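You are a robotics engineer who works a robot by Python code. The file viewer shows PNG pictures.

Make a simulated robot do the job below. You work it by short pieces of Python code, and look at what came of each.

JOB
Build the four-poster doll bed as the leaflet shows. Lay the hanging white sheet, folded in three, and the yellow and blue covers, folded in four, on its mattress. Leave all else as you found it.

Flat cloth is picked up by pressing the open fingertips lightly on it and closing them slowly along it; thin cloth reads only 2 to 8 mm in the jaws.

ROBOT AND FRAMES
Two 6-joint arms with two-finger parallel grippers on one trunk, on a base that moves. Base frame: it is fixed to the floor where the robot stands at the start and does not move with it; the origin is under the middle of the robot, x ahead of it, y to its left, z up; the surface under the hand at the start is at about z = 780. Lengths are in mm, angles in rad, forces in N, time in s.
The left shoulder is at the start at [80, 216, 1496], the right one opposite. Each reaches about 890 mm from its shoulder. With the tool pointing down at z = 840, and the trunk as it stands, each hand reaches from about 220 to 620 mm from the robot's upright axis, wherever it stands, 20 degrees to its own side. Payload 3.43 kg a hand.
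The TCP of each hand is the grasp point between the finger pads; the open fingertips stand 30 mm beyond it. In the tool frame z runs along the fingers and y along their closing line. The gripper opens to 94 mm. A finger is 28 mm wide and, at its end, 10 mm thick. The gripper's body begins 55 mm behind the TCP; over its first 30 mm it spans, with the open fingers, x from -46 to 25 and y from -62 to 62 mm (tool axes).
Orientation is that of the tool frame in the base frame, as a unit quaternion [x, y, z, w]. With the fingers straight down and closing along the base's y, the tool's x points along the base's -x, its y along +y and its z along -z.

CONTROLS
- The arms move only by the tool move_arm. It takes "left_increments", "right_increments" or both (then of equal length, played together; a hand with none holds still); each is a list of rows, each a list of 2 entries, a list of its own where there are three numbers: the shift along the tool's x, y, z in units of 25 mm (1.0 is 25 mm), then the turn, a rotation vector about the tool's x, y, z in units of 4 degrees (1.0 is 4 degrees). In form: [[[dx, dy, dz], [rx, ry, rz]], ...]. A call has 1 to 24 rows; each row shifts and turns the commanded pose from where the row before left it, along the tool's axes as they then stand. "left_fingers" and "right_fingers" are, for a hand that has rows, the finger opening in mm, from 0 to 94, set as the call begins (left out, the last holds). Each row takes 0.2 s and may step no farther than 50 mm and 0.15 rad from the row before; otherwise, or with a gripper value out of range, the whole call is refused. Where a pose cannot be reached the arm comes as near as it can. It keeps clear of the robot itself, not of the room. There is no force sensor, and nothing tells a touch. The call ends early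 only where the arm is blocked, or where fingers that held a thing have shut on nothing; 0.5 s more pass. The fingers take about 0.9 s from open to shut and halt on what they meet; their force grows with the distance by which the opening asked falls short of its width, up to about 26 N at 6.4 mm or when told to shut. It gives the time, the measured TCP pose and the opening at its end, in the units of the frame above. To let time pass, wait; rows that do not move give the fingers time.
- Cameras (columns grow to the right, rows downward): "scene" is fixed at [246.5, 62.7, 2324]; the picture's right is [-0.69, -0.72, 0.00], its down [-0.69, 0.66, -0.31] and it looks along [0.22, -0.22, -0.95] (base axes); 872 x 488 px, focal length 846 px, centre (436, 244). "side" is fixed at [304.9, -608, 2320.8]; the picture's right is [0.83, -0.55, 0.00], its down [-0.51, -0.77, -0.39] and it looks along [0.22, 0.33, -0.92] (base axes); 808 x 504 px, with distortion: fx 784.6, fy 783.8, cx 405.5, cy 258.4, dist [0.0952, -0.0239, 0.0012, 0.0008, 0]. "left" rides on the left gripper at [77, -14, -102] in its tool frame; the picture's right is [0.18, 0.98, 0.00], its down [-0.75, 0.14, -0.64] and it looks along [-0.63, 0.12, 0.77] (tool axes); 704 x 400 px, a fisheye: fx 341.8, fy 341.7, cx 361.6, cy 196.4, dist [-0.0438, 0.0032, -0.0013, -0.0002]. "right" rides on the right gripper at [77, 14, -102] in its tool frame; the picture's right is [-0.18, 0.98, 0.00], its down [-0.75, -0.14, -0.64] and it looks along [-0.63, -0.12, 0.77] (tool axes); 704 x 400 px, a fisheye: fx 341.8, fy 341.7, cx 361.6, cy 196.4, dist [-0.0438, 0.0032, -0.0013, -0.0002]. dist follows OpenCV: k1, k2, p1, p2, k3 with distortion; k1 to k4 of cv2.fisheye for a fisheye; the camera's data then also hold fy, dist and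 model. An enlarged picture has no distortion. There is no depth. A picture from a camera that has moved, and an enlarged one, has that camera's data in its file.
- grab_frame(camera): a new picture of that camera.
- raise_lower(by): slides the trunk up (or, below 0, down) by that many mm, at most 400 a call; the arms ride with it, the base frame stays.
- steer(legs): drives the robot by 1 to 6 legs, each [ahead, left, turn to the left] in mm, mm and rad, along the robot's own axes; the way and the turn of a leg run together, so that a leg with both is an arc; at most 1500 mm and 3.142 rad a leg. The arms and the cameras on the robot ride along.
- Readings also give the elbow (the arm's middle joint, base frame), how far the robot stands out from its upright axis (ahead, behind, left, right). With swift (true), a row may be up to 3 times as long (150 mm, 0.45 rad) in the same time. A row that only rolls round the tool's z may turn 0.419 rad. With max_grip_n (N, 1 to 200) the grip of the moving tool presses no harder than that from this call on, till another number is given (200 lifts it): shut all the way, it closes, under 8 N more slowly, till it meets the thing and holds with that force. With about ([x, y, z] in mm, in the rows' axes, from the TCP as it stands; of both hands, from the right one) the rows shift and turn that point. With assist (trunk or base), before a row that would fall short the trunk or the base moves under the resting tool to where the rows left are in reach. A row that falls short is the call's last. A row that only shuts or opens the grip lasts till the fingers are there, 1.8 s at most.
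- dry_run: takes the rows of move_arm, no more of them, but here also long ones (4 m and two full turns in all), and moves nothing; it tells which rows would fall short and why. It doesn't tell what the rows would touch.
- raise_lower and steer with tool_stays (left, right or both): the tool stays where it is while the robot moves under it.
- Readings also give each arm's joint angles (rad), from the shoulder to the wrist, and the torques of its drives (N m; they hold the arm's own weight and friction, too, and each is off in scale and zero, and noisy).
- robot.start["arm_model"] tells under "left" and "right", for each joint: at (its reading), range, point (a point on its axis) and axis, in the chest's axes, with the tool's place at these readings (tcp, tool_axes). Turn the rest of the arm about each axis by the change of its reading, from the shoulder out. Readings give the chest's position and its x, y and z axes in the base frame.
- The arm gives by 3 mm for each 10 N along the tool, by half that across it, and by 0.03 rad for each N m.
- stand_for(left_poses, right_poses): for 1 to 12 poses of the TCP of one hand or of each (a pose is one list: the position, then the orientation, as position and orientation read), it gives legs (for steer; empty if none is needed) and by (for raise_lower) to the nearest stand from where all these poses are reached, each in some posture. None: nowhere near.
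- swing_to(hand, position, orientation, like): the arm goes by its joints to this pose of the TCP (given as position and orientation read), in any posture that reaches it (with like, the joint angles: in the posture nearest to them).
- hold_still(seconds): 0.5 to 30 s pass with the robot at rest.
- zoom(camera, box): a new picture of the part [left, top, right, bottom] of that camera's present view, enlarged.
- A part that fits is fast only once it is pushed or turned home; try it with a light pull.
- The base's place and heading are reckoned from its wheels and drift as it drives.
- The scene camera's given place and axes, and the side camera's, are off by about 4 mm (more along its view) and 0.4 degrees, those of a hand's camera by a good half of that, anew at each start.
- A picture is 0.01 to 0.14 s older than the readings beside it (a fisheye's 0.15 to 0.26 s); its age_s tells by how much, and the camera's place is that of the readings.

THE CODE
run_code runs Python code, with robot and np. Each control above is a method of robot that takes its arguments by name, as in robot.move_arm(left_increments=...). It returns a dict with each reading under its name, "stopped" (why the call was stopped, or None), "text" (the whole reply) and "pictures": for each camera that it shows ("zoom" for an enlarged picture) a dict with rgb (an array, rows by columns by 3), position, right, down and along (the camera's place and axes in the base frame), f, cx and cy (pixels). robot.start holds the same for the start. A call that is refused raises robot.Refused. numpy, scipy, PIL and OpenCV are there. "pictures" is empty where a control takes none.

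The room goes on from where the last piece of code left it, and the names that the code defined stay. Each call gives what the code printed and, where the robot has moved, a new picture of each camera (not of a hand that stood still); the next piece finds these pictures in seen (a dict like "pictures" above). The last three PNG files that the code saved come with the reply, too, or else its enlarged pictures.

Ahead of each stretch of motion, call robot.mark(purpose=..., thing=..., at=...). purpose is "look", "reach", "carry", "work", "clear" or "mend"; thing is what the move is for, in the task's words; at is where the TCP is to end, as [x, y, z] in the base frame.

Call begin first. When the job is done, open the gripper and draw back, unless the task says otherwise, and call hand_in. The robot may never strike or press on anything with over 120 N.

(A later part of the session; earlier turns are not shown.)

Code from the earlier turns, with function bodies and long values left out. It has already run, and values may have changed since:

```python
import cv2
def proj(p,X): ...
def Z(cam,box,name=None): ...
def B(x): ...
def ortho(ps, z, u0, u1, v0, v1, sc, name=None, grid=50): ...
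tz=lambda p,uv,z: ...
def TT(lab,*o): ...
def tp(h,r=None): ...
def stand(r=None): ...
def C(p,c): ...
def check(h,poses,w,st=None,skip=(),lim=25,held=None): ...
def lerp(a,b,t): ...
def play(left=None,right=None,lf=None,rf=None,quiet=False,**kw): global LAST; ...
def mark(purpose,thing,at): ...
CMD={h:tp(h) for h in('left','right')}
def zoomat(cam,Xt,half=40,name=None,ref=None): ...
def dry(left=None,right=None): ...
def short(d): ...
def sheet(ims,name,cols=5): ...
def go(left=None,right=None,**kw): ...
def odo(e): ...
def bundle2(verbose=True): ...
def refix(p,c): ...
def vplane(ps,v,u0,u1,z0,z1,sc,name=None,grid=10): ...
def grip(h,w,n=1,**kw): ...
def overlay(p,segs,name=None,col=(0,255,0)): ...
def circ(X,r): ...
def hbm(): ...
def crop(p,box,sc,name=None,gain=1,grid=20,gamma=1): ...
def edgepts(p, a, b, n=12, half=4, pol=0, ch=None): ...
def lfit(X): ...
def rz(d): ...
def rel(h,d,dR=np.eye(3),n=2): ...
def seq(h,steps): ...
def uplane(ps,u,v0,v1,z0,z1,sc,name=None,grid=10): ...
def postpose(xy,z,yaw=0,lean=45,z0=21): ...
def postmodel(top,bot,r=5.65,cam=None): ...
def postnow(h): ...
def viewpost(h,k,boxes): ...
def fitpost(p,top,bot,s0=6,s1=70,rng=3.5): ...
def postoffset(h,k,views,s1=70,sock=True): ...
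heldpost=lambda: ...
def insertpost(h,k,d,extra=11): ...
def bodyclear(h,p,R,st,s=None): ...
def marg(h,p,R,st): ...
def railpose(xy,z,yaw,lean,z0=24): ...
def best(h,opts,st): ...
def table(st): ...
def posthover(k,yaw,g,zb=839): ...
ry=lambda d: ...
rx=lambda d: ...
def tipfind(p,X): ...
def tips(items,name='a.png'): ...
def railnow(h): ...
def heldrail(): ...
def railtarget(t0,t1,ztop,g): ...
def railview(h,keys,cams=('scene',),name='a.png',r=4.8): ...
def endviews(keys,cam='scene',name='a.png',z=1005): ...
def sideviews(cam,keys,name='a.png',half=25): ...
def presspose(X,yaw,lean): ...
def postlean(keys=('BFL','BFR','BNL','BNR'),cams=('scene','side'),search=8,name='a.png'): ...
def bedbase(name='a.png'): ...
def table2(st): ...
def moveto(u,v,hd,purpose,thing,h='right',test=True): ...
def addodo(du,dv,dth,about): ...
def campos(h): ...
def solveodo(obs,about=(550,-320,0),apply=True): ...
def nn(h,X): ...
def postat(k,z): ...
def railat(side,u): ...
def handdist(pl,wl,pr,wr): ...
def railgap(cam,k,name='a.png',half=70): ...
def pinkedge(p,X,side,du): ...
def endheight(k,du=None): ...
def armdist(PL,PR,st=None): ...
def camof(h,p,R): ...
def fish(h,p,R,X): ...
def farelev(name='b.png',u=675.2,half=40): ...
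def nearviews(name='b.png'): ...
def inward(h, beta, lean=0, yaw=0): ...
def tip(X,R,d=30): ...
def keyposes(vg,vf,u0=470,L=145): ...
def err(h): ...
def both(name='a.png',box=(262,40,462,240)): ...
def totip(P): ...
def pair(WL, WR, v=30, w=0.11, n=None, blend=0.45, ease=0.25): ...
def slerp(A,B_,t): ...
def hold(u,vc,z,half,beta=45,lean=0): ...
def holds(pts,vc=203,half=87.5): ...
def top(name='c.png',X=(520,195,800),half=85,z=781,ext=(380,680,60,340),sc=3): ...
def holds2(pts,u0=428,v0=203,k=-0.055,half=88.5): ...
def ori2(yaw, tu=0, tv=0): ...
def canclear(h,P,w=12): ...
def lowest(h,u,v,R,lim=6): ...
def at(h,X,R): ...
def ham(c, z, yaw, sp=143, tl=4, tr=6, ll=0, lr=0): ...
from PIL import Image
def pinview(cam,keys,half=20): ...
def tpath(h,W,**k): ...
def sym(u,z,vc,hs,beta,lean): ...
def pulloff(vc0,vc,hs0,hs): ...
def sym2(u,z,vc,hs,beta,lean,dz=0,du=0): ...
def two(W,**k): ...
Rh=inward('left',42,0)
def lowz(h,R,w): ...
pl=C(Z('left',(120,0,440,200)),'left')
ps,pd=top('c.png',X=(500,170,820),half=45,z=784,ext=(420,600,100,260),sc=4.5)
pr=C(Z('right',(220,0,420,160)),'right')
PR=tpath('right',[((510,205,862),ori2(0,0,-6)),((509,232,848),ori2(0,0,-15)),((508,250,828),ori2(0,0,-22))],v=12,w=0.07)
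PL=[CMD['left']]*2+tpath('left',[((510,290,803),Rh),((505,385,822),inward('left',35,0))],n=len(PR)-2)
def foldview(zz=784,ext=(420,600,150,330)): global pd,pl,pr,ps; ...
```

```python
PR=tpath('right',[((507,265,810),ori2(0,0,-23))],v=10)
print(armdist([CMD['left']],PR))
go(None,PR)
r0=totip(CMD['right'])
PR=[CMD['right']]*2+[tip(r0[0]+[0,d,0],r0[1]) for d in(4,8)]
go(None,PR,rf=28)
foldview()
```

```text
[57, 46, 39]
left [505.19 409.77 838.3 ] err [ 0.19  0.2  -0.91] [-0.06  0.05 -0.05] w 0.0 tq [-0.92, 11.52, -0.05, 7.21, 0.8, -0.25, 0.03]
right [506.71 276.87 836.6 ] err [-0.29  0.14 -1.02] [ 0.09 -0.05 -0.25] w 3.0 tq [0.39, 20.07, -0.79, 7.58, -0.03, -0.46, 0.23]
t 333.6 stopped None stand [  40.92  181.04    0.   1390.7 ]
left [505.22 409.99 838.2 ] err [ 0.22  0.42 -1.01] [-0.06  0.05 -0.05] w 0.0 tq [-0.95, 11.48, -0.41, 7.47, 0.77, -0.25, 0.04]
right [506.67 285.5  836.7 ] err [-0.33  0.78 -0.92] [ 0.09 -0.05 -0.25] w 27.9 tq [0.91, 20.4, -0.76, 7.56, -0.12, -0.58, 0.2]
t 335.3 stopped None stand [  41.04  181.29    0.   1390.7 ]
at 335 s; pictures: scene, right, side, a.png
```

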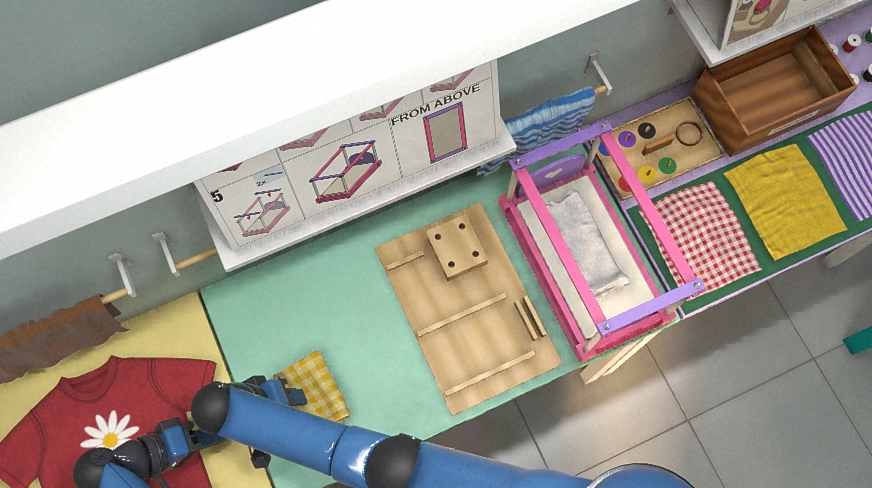

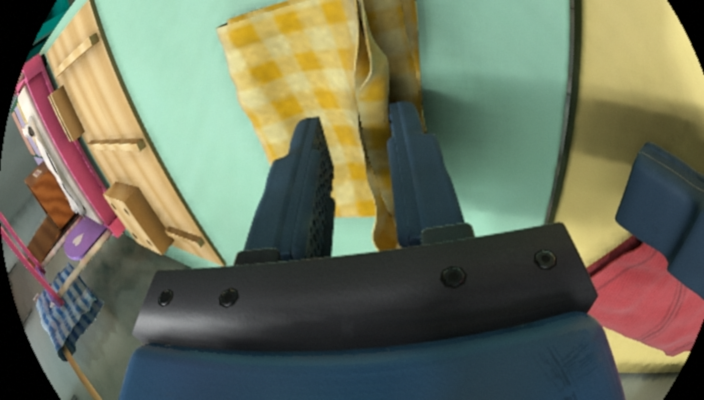

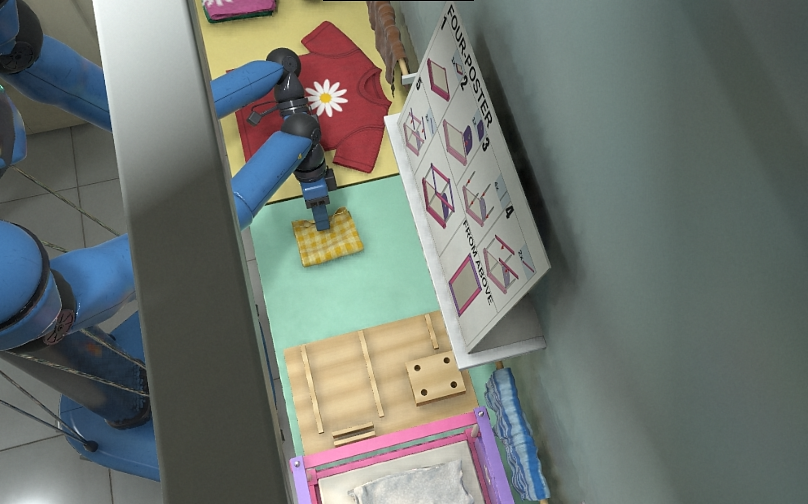

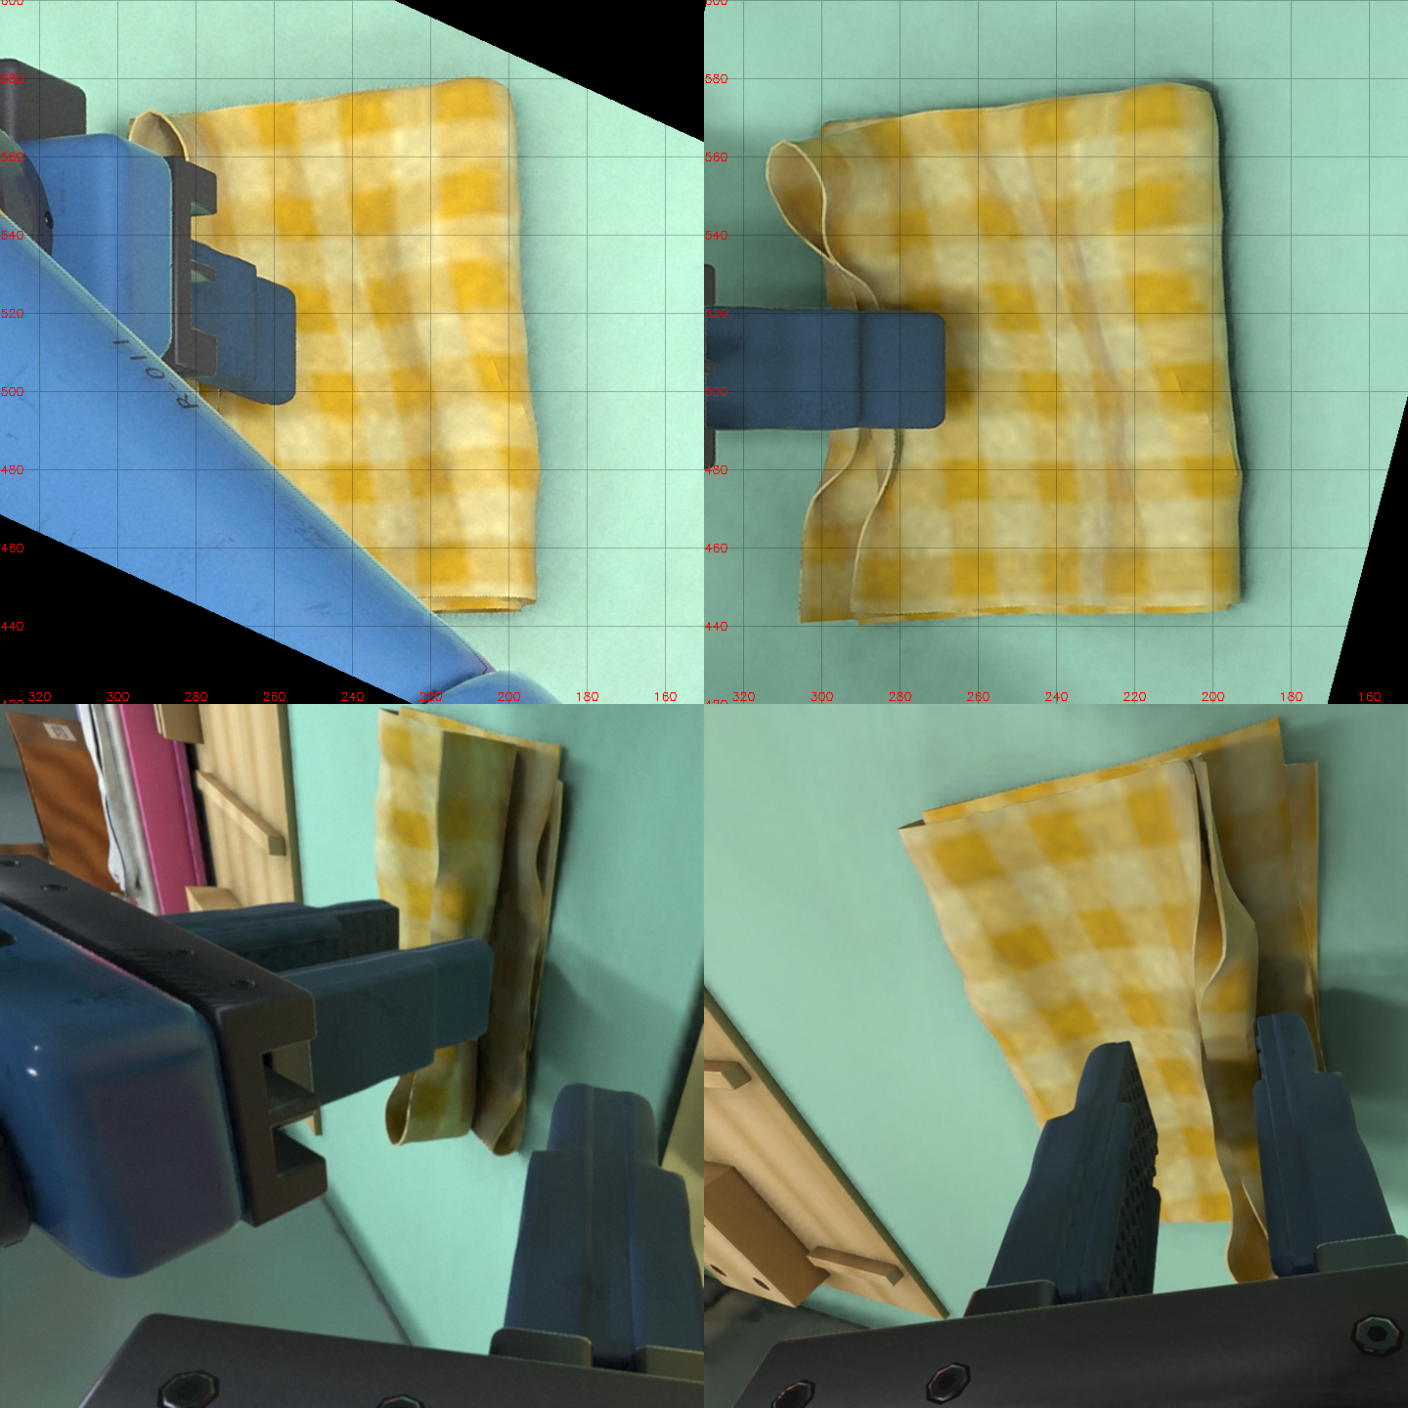

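```python
PR=tpath('right',[((507,292,806),ori2(0,0,-16)),((507,312,808),ori2(0,0,-9)),((507,305,845),ori2(0,0,-4)),((508,255,860),ori2(0,0,0))],v=14,w=0.07)
print(len(PR),armdist([CMD['left']],PR));check('right',PR,28)
go(None,PR)
foldview()
```

```text
12 [33, 33, 31, 28, 26, 31, 42, 55, 68, 80, 88, 93]
right rows 12 joint margin 0.15 {'finger/table': (19.9, 1)}
left [505.19 409.77 838.3 ] err [ 0.19  0.2  -0.91] [-0.06  0.05 -0.05] w 0.0 tq [-0.99, 11.55, -0.24, 7.6, 0.8, -0.26, 0.05]
right [507.79 255.4  888.8 ] err [-0.21  0.4  -1.2 ] [ 0.13 -0.09  0.12] w 27.9 tq [1.05, 17.21, -0.75, 8.12, 0.29, -0.07, 0.18]
t 338.4 stopped None stand [  40.85  180.91    0.   1390.7 ]
at 338 s; pictures: scene, right, side, a.png
```

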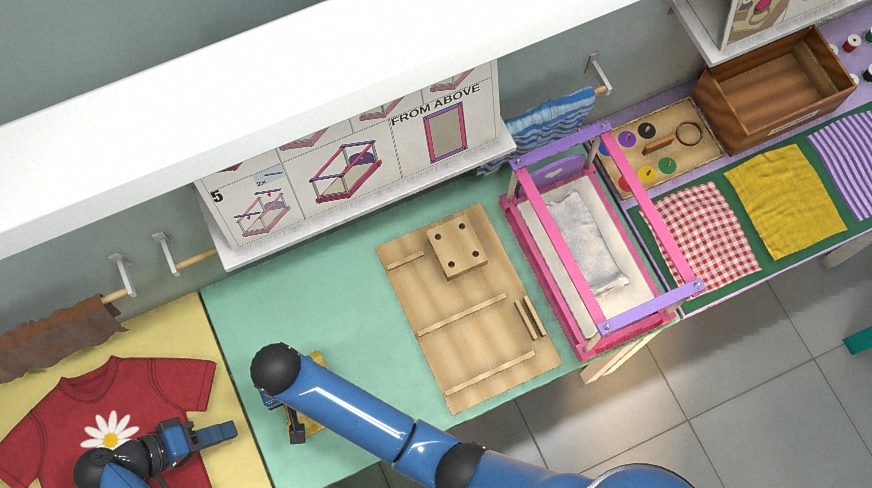

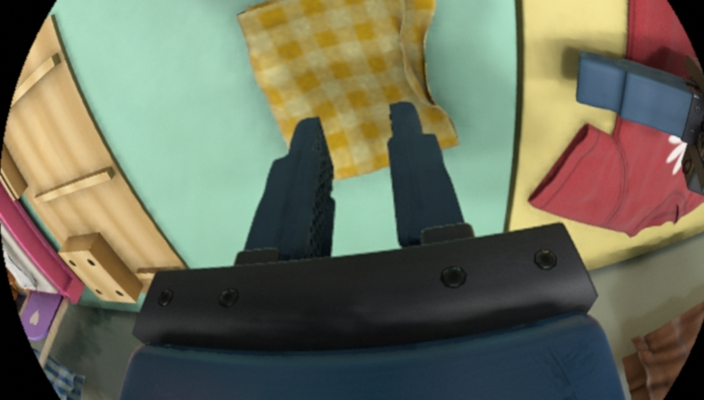

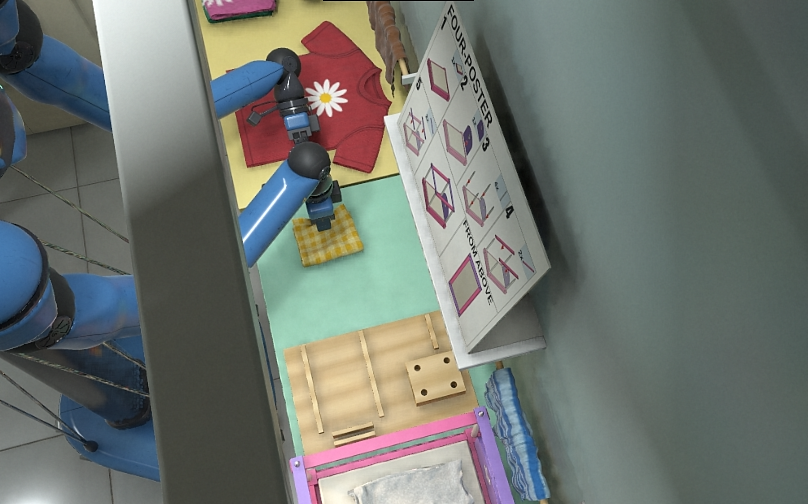

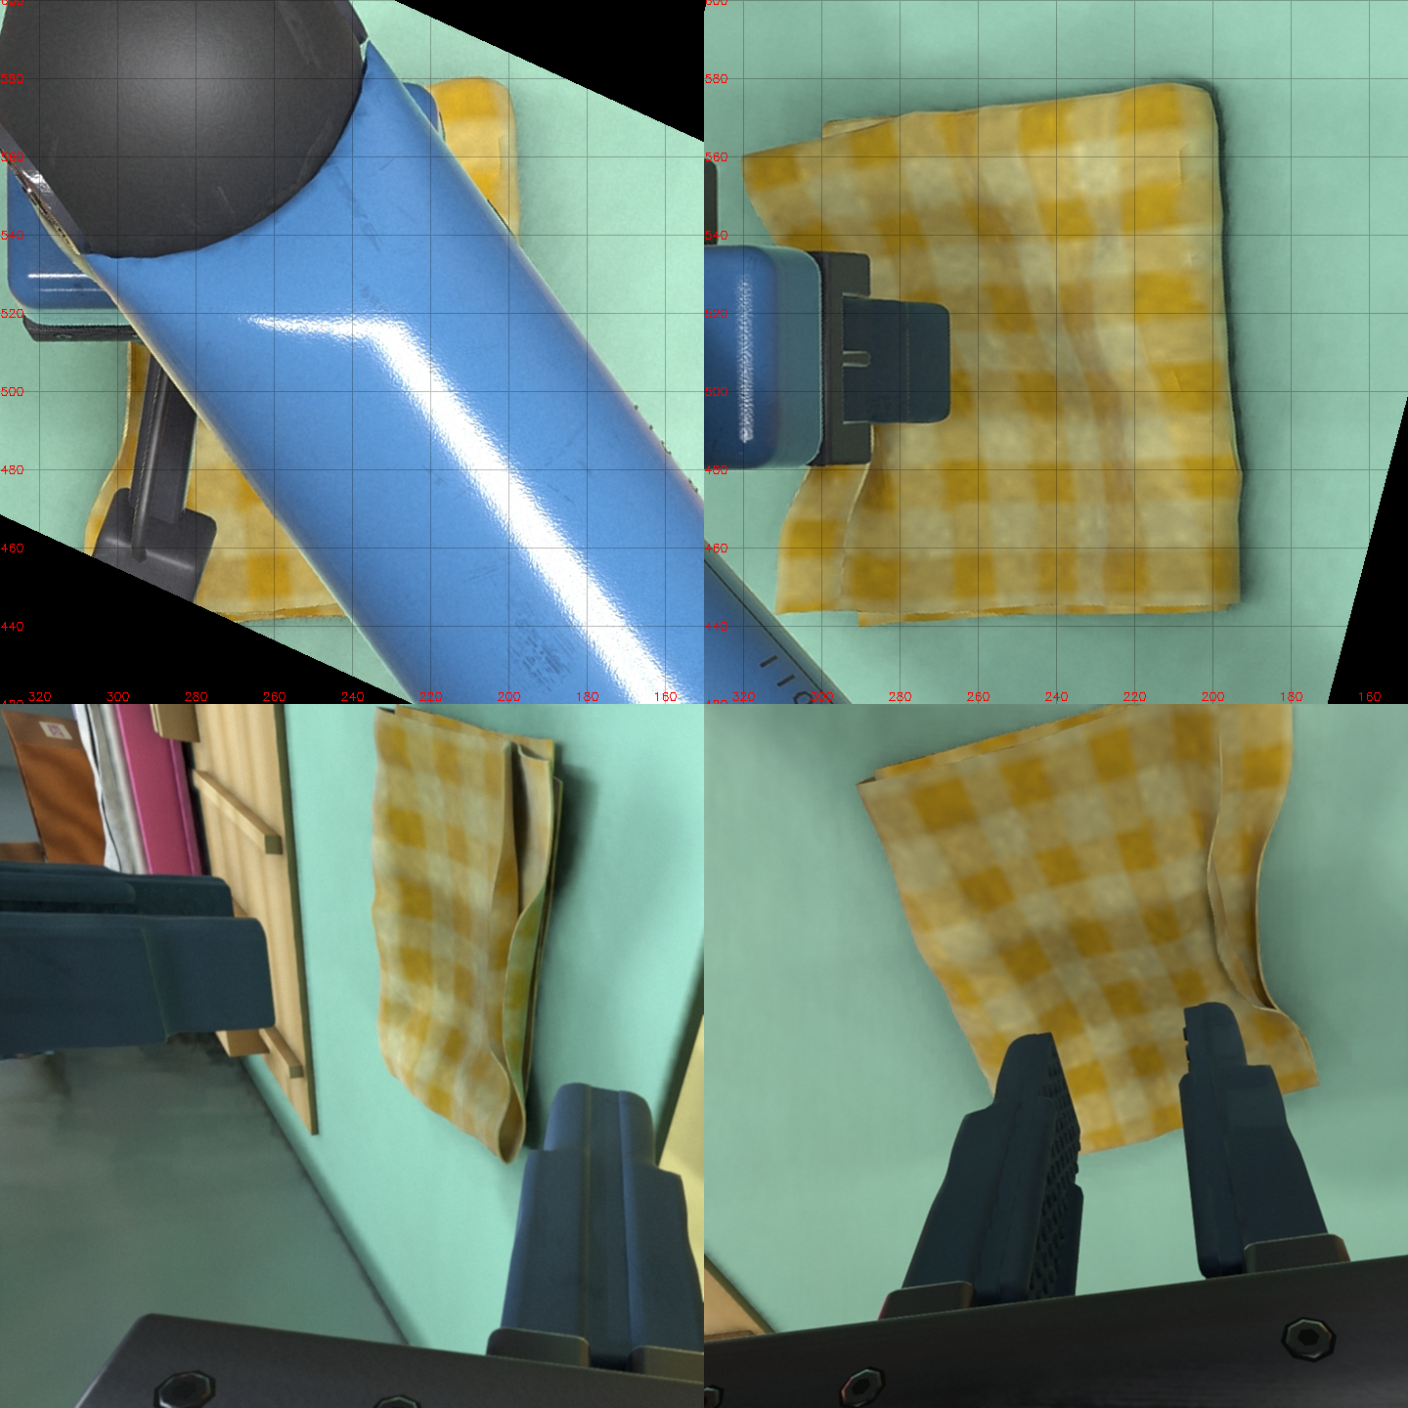

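```python
def oo(p,u,v,z=784): return (p,proj(p,B((u,v,z)))[0])
TT('top far-left',oo(pd,559,320),(pl,(510,459)))
TT('top far-left',oo(pd,559,320),(pr,(614,381)))
TT('2nd near-left',oo(pd,443,311),(pl,(548,56)))
TT('top near-left',oo(pd,443,293),(pl,(512,38)))
TT('spine near',oo(pd,446,193),(pr,(859-704,784-704)))
sheet([ortho([pr],z,420,600,170,330,4,None,10) for z in (790,800)],'b.png',2)
```

```text
top far-left [559.03 314.21 796.02] [ 1.3 -1.4  0.2 -2. ]
top far-left [558.39 311.97 800.32] [ 0.2 -1.1 -1.1 -0.5]
2nd near-left [443.98 305.74 794.4 ] [ 1.8 -0.6  0.3 -3.3]
top near-left [443.49 287.65 794.74] [ 0.5 -0.1  0.1 -0.8]
spine near [447.19 192.15 786.27] [ 3.1 -1.1 -2.3 -4.7]
at 338 s; pictures: b.png
```

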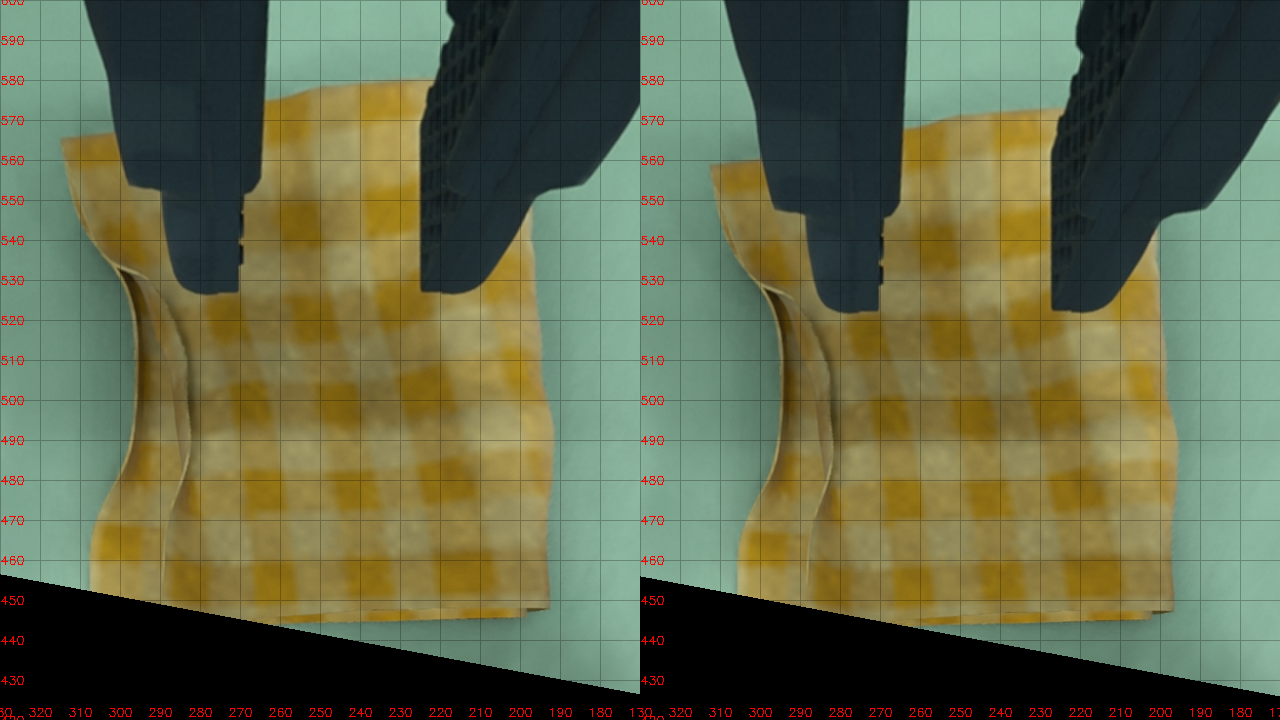

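```python
st=stand()
for s in (st,(41,60,0,1390.7)):
  print(s)
  for P in [((480,0,1020),ori2(-45,35,0)),((490,-200,1095),ori2(-80,45,0)),((510,-316,1090),ori2(-90,40,0)),((515,-316,1020),ori2(-90,28,0)),((515,-316,950),ori2(-90,20,4)),((480,-316,915),ori2(-90,14,5)),((445,-316,882),ori2(-90,5,6)),((445,-316,878),ori2(-90,3,7))]:
    Q=tip(*P);print(P[0],'%.2f'%marg('right',*Q,s),'%.0f'%canclear('right',Q,34),end=' ');check('right',[Q],20,st=s)
```

```text
(np.float64(40.85229084771004), np.float64(180.9100534273069), np.float64(0.001848055920636939), np.float64(1390.6999999999998))
(480, 0, 1020) 0.07 194 right rows 1 joint margin 0.07 {}
(490, -200, 1095) 0.08 84 right rows 1 joint margin 0.08 {}
(510, -316, 1090) 0.10 96 right rows 1 joint margin 0.10 {}
(515, -316, 1020) 0.11 56 right rows 1 joint margin 0.11 {}
(515, -316, 950) 0.16 50 right rows 1 joint margin 0.16 {}
(480, -316, 915) 0.14 26 right rows 1 joint margin 0.14 {}
(445, -316, 882) 0.09 5 right rows 1 joint margin 0.09 {'body/railR': (17.9, 0), 'cam/railL': (17.9, 0), 'body/purN': (5.1, 0), 'wrist/purN': (18.6, 0)}
(445, -316, 878) 0.08 9 right rows 1 joint margin 0.08 {'body/railR': (15.5, 0), 'cam/railL': (15.0, 0), 'body/purN': (9.4, 0), 'wrist/purN': (21.5, 0)}
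(41, 60, 0, 1390.7)
(480, 0, 1020) 0.16 194 right rows 1 joint margin 0.19 {}
(490, -200, 1095) -0.07 84 right rows 1 joint margin -0.07 {}
(510, -316, 1090) 0.11 96 right rows 1 joint margin 0.11 {}
(515, -316, 1020) 0.11 56 right rows 1 joint margin 0.11 {}
(515, -316, 950) 0.16 50 right rows 1 joint margin 0.16 {}
(480, -316, 915) 0.14 26 right rows 1 joint margin 0.14 {}
(445, -316, 882) 0.07 5 right rows 1 joint margin 0.07 {'body/railR': (17.9, 0), 'cam/railL': (17.9, 0), 'body/purN': (5.1, 0), 'wrist/purN': (18.6, 0)}
(445, -316, 878) 0.05 9 right rows 1 joint margin 0.05 {'body/railR': (15.5, 0), 'cam/railL': (15.0, 0), 'body/purN': (9.4, 0), 'wrist/purN': (21.5, 0)}
at 338 s; pictures: none, as the robot has not moved
```

```python
Rp=inward('right',85,0,3)
PR=tpath('right',[((509,206,835),inward('right',86.5,0,3)),((509,203,800),Rp),((509,203,782.0),Rp)],v=14)
mark('reach','yellow cover',(509,200,812))
go(None,PR,rf=34)
a=Z('right',(252,20,472,220));b=Z('left',(200,0,400,160));sheet([a['rgb'],b['rgb']],'a.png',2)
```

```text
left [504.59 409.68 838.6 ] err [-0.41  0.1  -0.61] [-0.06  0.05 -0.05] w 0.0 tq [-0.95, 11.88, -0.22, 7.26, 0.77, -0.17, 0.01]
right [508.9  201.13 812.5 ] err [-0.24  0.74  0.61] [-0.23 -0.17 -0.12] w 34.0 tq [0.33, 12.68, -0.83, 6.39, 0.37, 0.05, 0.21]
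t 340.8 stopped None stand [  39.9   180.91    0.   1390.9 ]
at 341 s; pictures: scene, right, side, a.png
```

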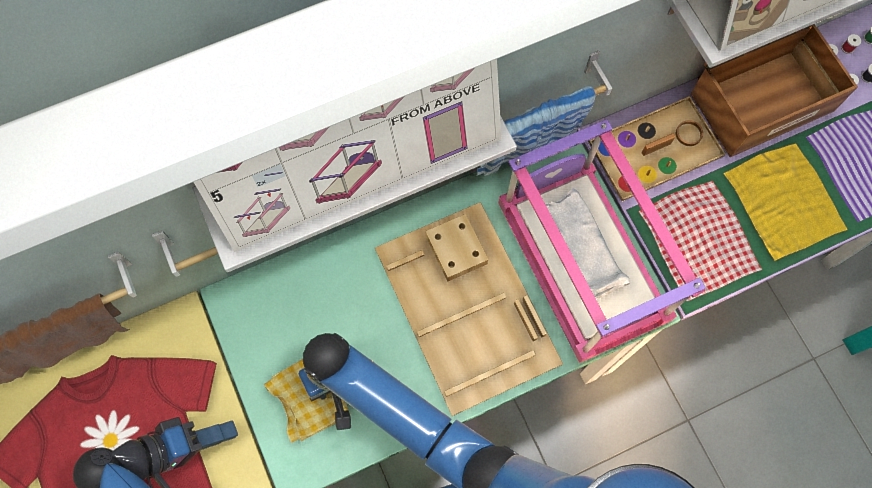

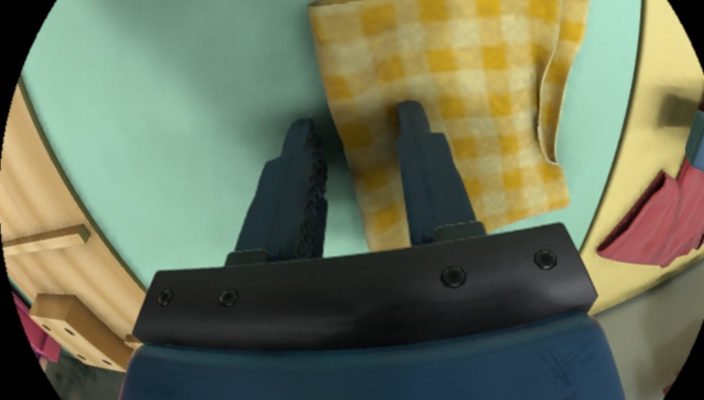

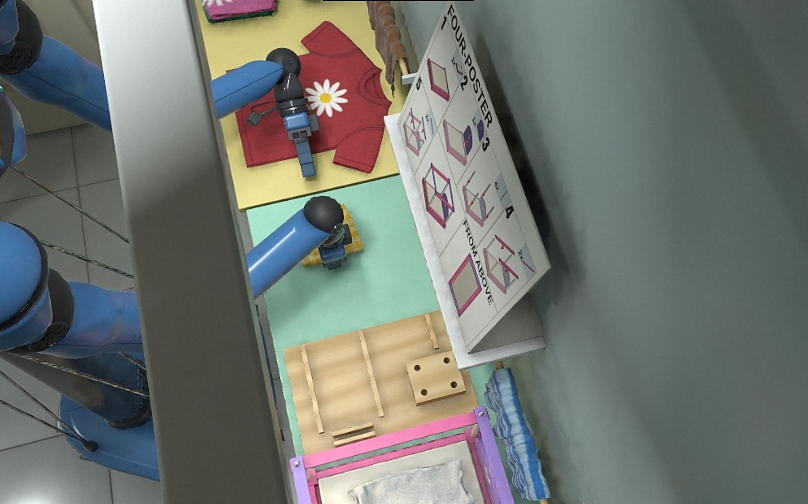

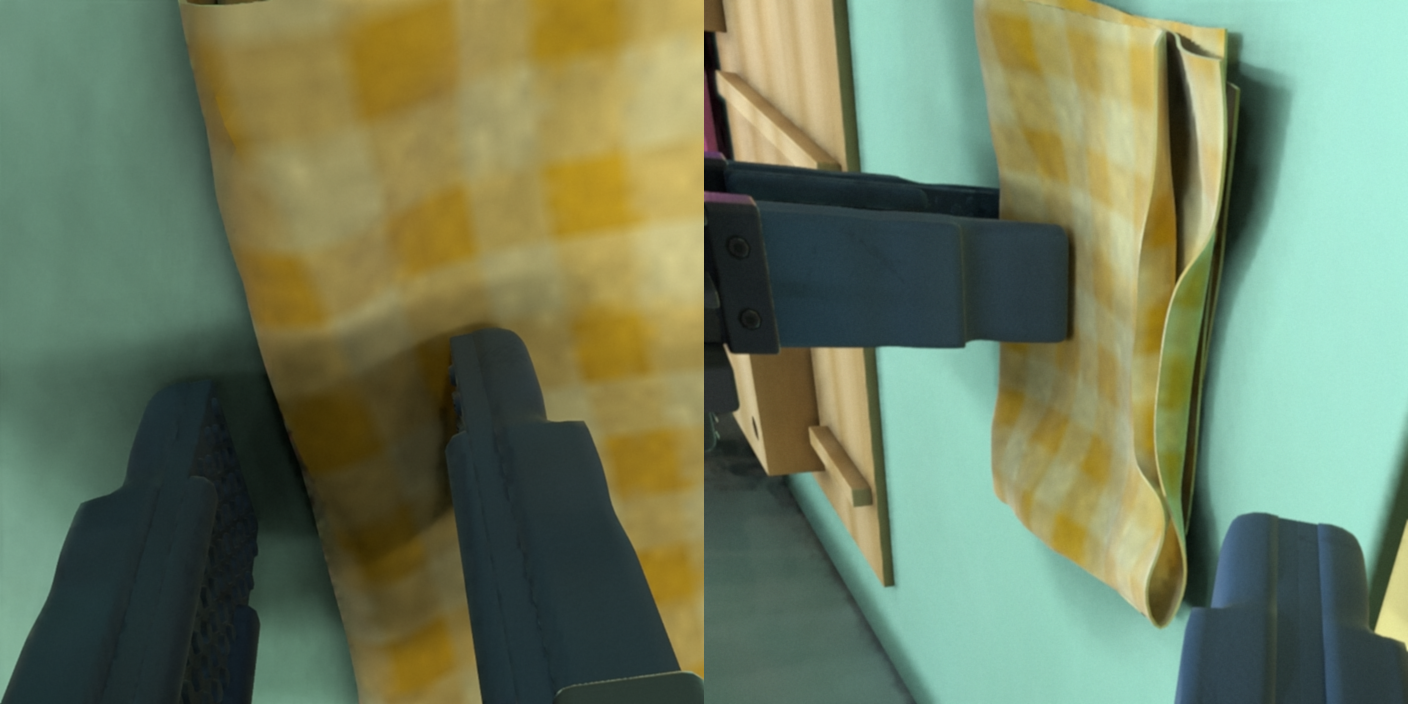

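```python
a=tip((508.6,211,782.2),inward('right',84,0,3));b=tip((508.3,217,782.4),inward('right',82.5,0,3))
play(None,[lerp(CMD['right'],a,0.6),a],rf=18)
p1=Z('right',(252,20,472,220))
play(None,[lerp(a,b,0.6),b,b],rf=0)
p2=Z('right',(252,20,472,220));p3=Z('left',(200,0,400,160))
sheet([cv2.resize(p['rgb'],(600,600)) for p in(p1,p2,p3)],'a.png',3)
```

```text
left [504.9  409.36 838.6 ] err [-0.1  -0.21 -0.61] [-0.06  0.05 -0.05] w 0.0 tq [-0.93, 11.26, -0.13, 7.43, 0.78, -0.21, -0.02]
right [508.51 207.33 812.2 ] err [-0.26 -0.54  0.16] [-0.23  0.09 -0.23] w 18.4 tq [-0.84, 14.17, -0.76, 7.51, 1.22, 0.49, 0.17]
t 341.7 stopped None stand [  40.35  180.21    0.   1390.7 ]
left [504.9  409.68 838.5 ] err [-0.1   0.1  -0.71] [-0.06  0.05 -0.05] w 0.0 tq [-1.01, 11.51, -0.06, 7.55, 0.78, -0.28, 0.04]
right [508.43 213.84 812.2 ] err [-0.07  0.75  0.06] [-0.09 -0.04  0.1 ] w 8.4 tq [-0.17, 13.49, -0.6, 6.67, 0.47, 0.06, 0.25]
t 343.1 stopped None stand [  40.47  180.78    0.   1390.7 ]
at 343 s; pictures: scene, right, side, a.png
```

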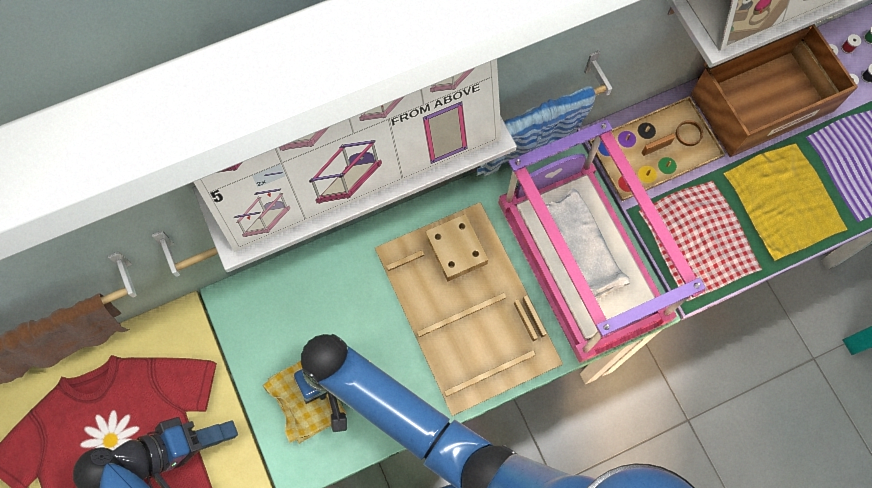

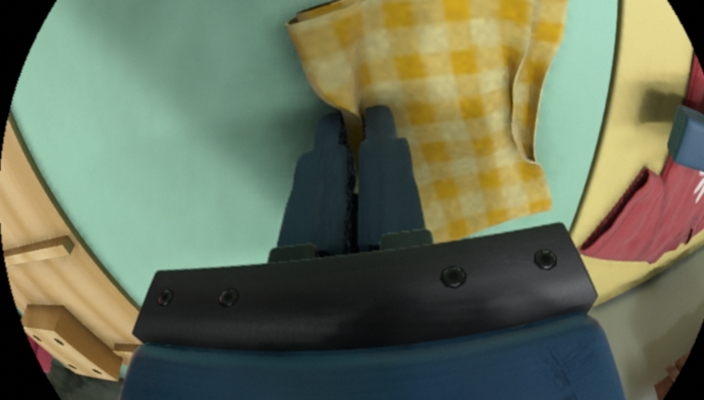

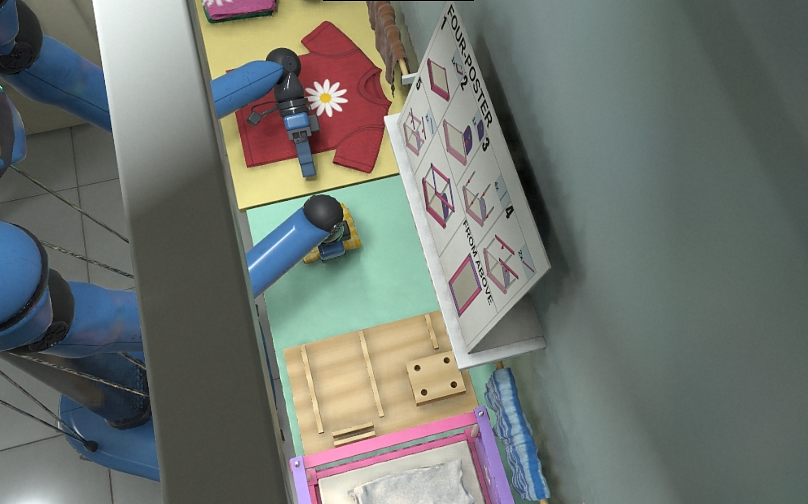

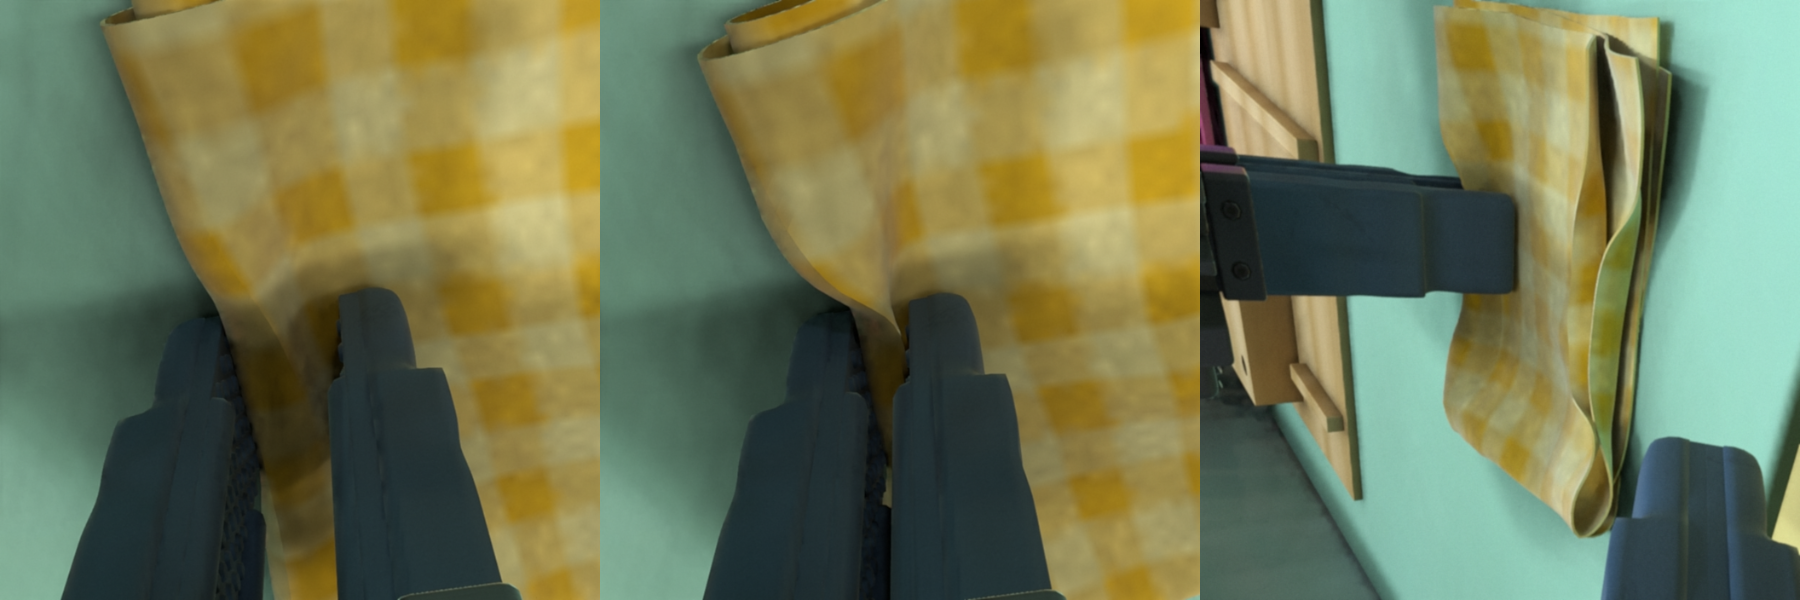

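```python
PR=tpath('right',[((508,222,815),inward('right',78,0,3)),((506,222,865),inward('right',72,3,0)),((500,205,915),rz(-8)@inward('right',68,10,0))],v=18)
check('right',PR,8)
mark('carry','yellow cover',(445,-316,908))
go(None,PR)
pl=C(Z('left',(100,0,400,200)),'left');pr=C(Z('right',(252,0,552,220)),'right');pd=C(zoomat('side',(500,225,880),45),'side')
sheet([cv2.resize(pl['rgb'],(600,600)),cv2.resize(pr['rgb'],(600,600)),cv2.resize(pd['rgb'][:,150:150+pd['rgb'].shape[0]],(600,600))],'a.png',3)
```

```text
right rows 10 joint margin 0.36 {'finger/table': (6.5, 0)}
left [505.09 409.74 838.4 ] err [ 0.09  0.17 -0.81] [-0.06  0.05 -0.05] w 0.0 tq [-1.03, 11.32, 0.05, 7.83, 0.78, -0.24, 0.0]
right [493.45 194.69 941.7 ] err [-0.21  0.14 -0.69] [ 0.07  0.25 -0.16] w 8.2 tq [1.2, 10.08, -0.71, 8.72, 0.61, 0.3, 0.19]
t 345.5 stopped None stand [  40.76  180.88    0.   1390.7 ]
at 346 s; pictures: scene, right, side, a.png
```

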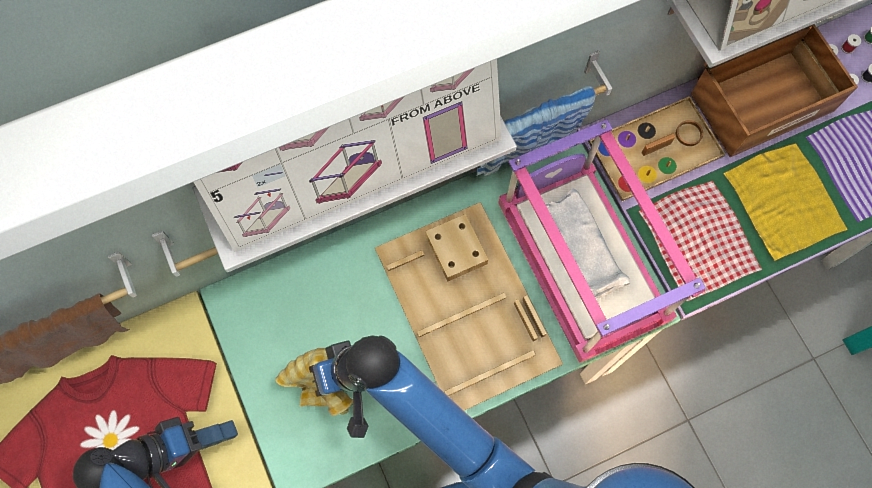

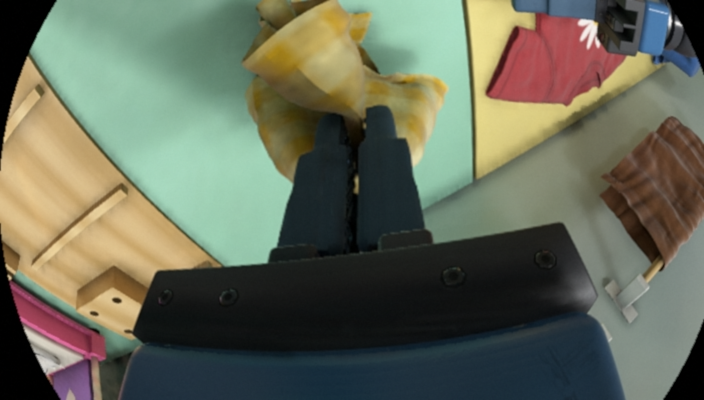

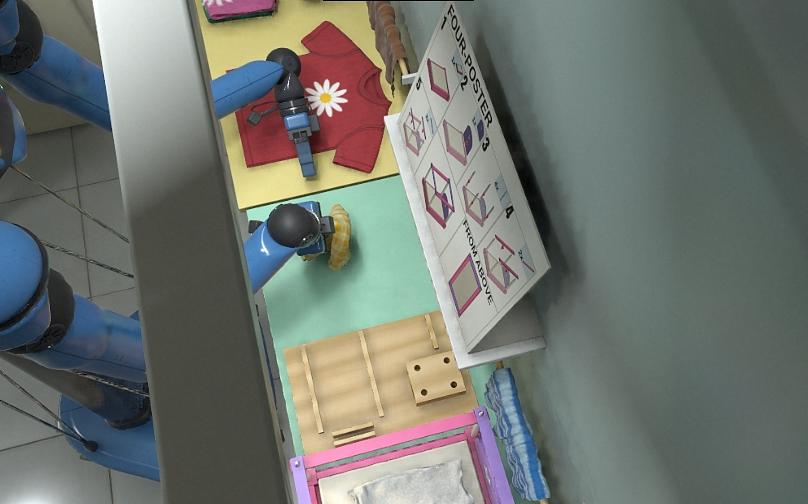

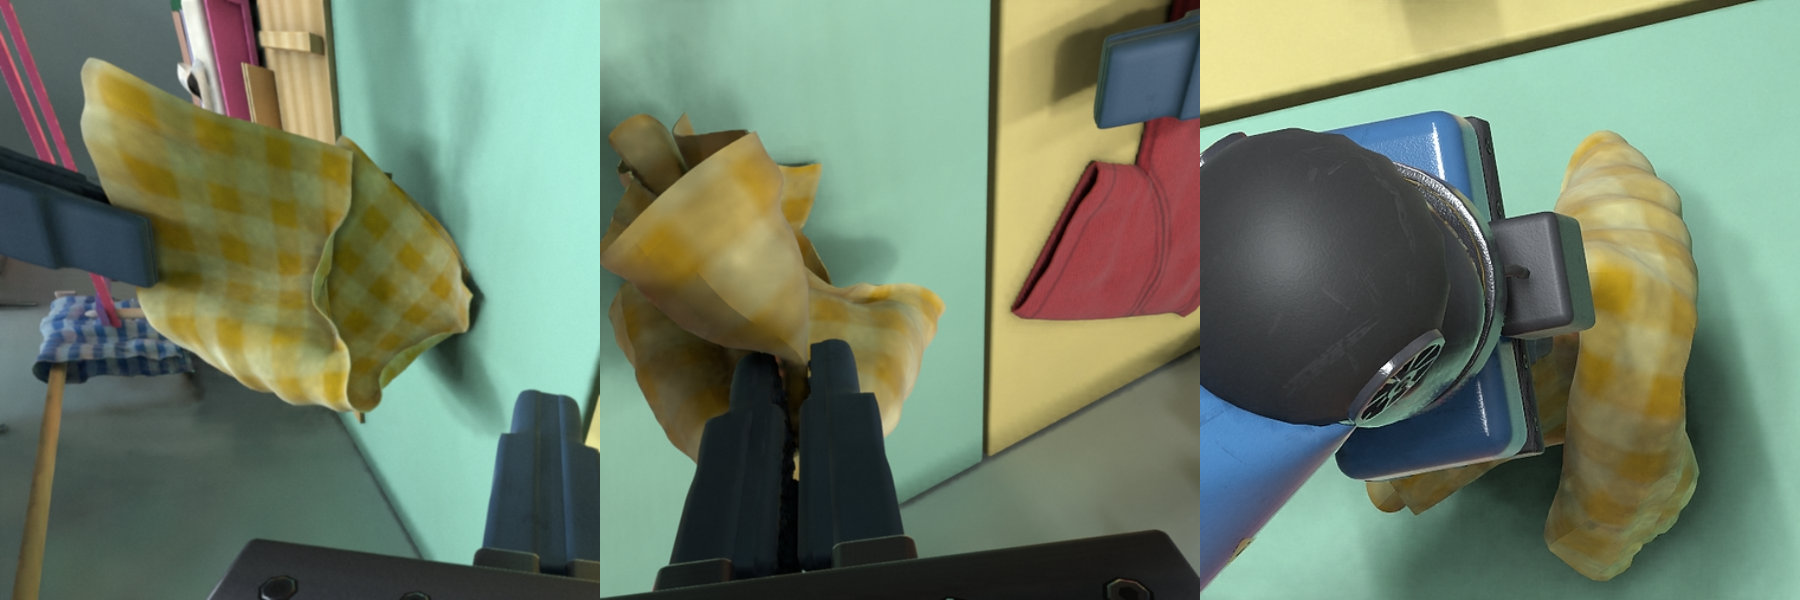

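```python
X=(505,215,860)
pl=C(zoomat('left',X,120),'left');pr=C(Z('right',(200,0,480,240)),'right');pd=C(zoomat('side',X,42),'side');ps=C(zoomat('scene',X,45),'scene')
W=Image.new('RGB',(1700,1220))
W.paste(Image.fromarray(pl['rgb']),(0,0));W.paste(Image.fromarray(pr['rgb']),(850,0));W.paste(Image.fromarray(pd['rgb']),(0,710));W.paste(Image.fromarray(ps['rgb']),(820,710));W.save('a.png')
```

```text
at 346 s; pictures: a.png
```

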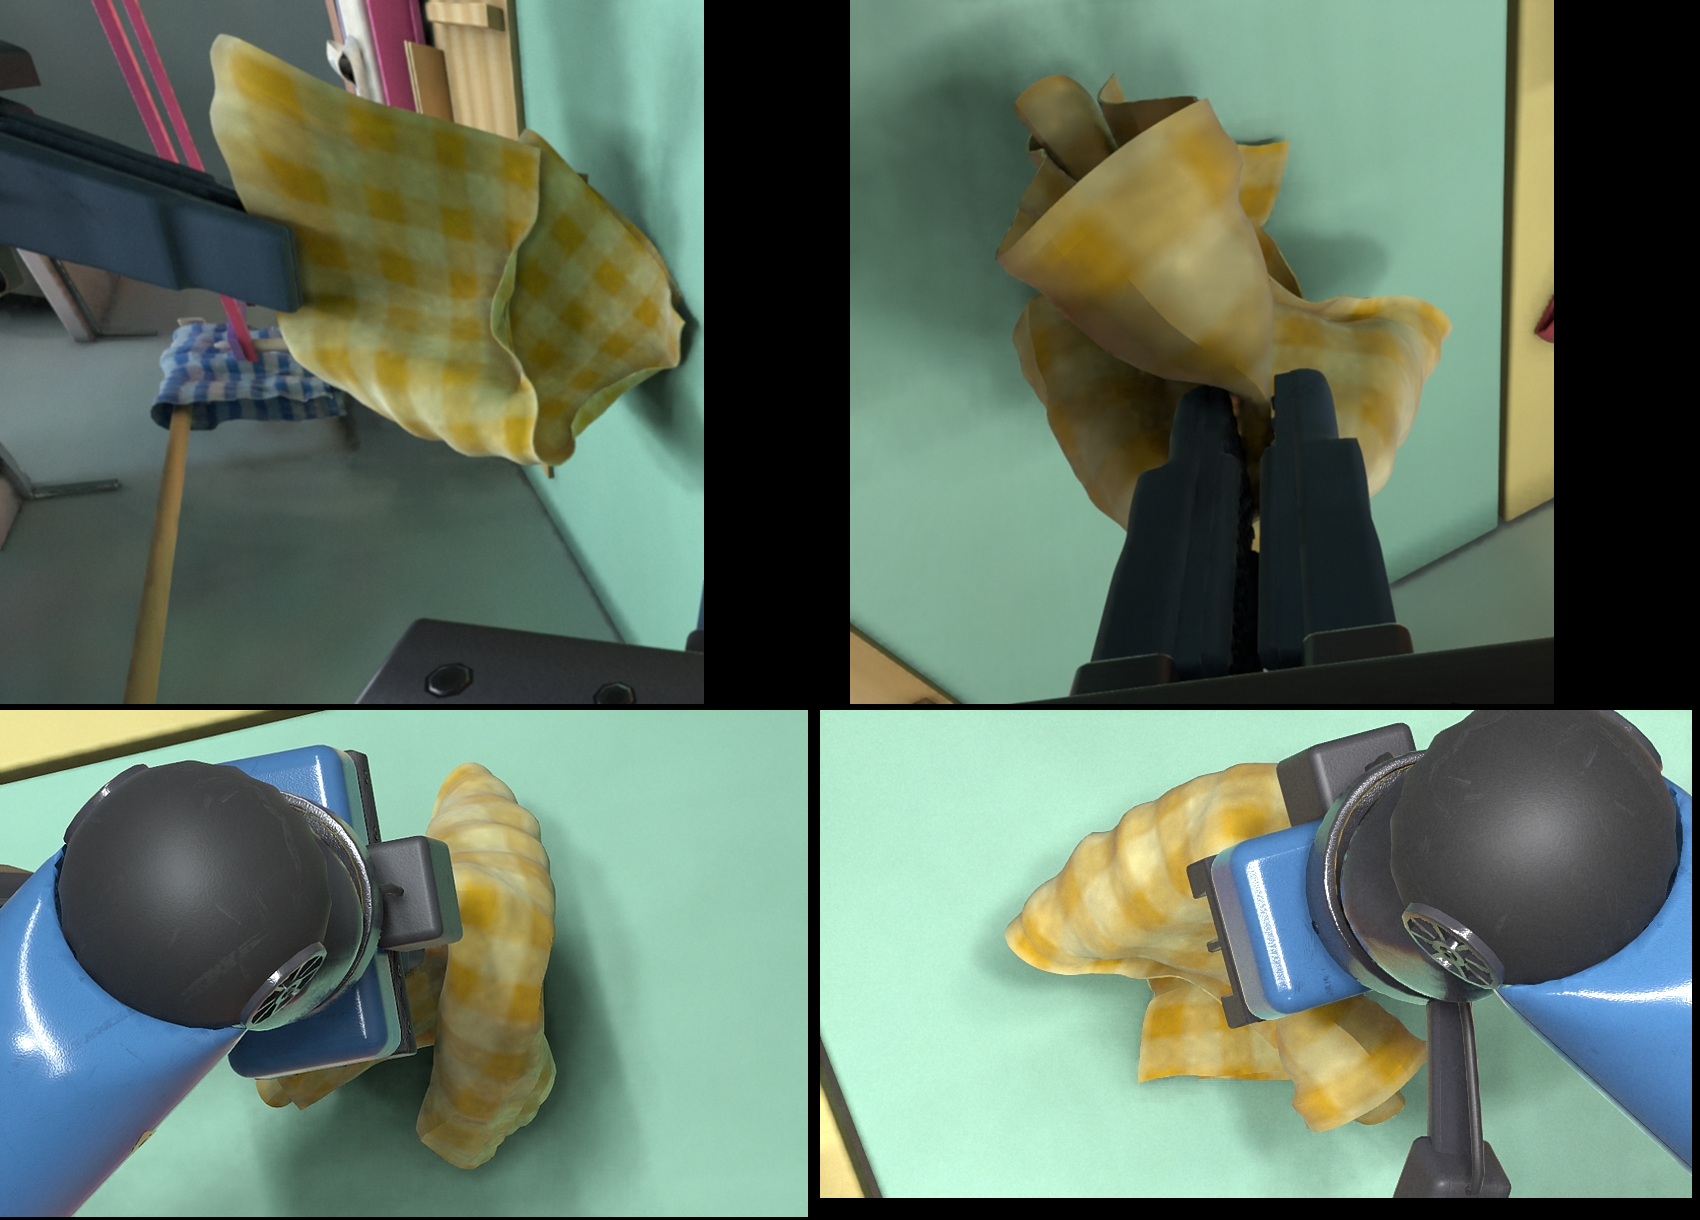

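```python
print(totip(tp('right'))[0])
cB=TT('B',(pl,(540,148)),(pr,(439,141)));TT('B',(pl,(540,148)),(ps,(319,372)))
TT('x',(pr,(264,73)),(pd,(302,400)));TT('x',(pr,(264,73)),(pl,(586,175)));TT('x',(pd,(302,400)),(pl,(586,175)));TT('x',(pr,(264,73)),(pl,(524,131)))
TT('apex',(pl,(218,34)),(pr,(357,100)));TT('apex',(pl,(218,34)),(ps,(493,421)))
TT('left far',(pl,(535,440)),(ps,(186,228)));TT('left far',(pr,(601,325)),(ps,(186,228)))
print(tz(pl,(683,322),781))
TT('inner spine',(pl,(528,129)),(pr,(205,75)));TT('inner spine',(pl,(528,129)),(pd,(272,396)))
```

```text
[499.7  205.16 914.29]
B [462.08 249.21 842.62] [-12.5  44.4 -19.6 -65. ]
B [466.68 264.5  845.16] [-5.5 68.9 25.4 55.8]
x [463.33 221.98 758.53] [-24.  -14.3  11.3 -19. ]
x [457.05 219.17 810.57] [ 1.   2.3  0.3 -1.5]
x [459.32 196.4  802.46] [ 1.7 -0.6 -0.1 -1.7]
x [449.   215.38 833.2 ] [-3.7 -9.1 -0.7  5.7]
apex [438.18 213.36 915.17] [-0.  -0.3  0.2  0.6]
apex [438.01 216.87 915.07] [-0.1 -0.6 -0.2 -0.4]
left far [541.33 284.59 857.74] [-0.3  7.8  7.   6.2]
left far [544.14 286.08 857.23] [-0.3  0.4 -0.2  0.4]
[[503.11 255.78 781.  ]]
inner spine [447.46 203.03 827.83] [-0.1  0.9 -0.7 -1.5]
inner spine [448.66 190.73 824.3 ] [ 0.2  2.3 -2.1  0.6]
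at 346 s; pictures: none, as the robot has not moved
```

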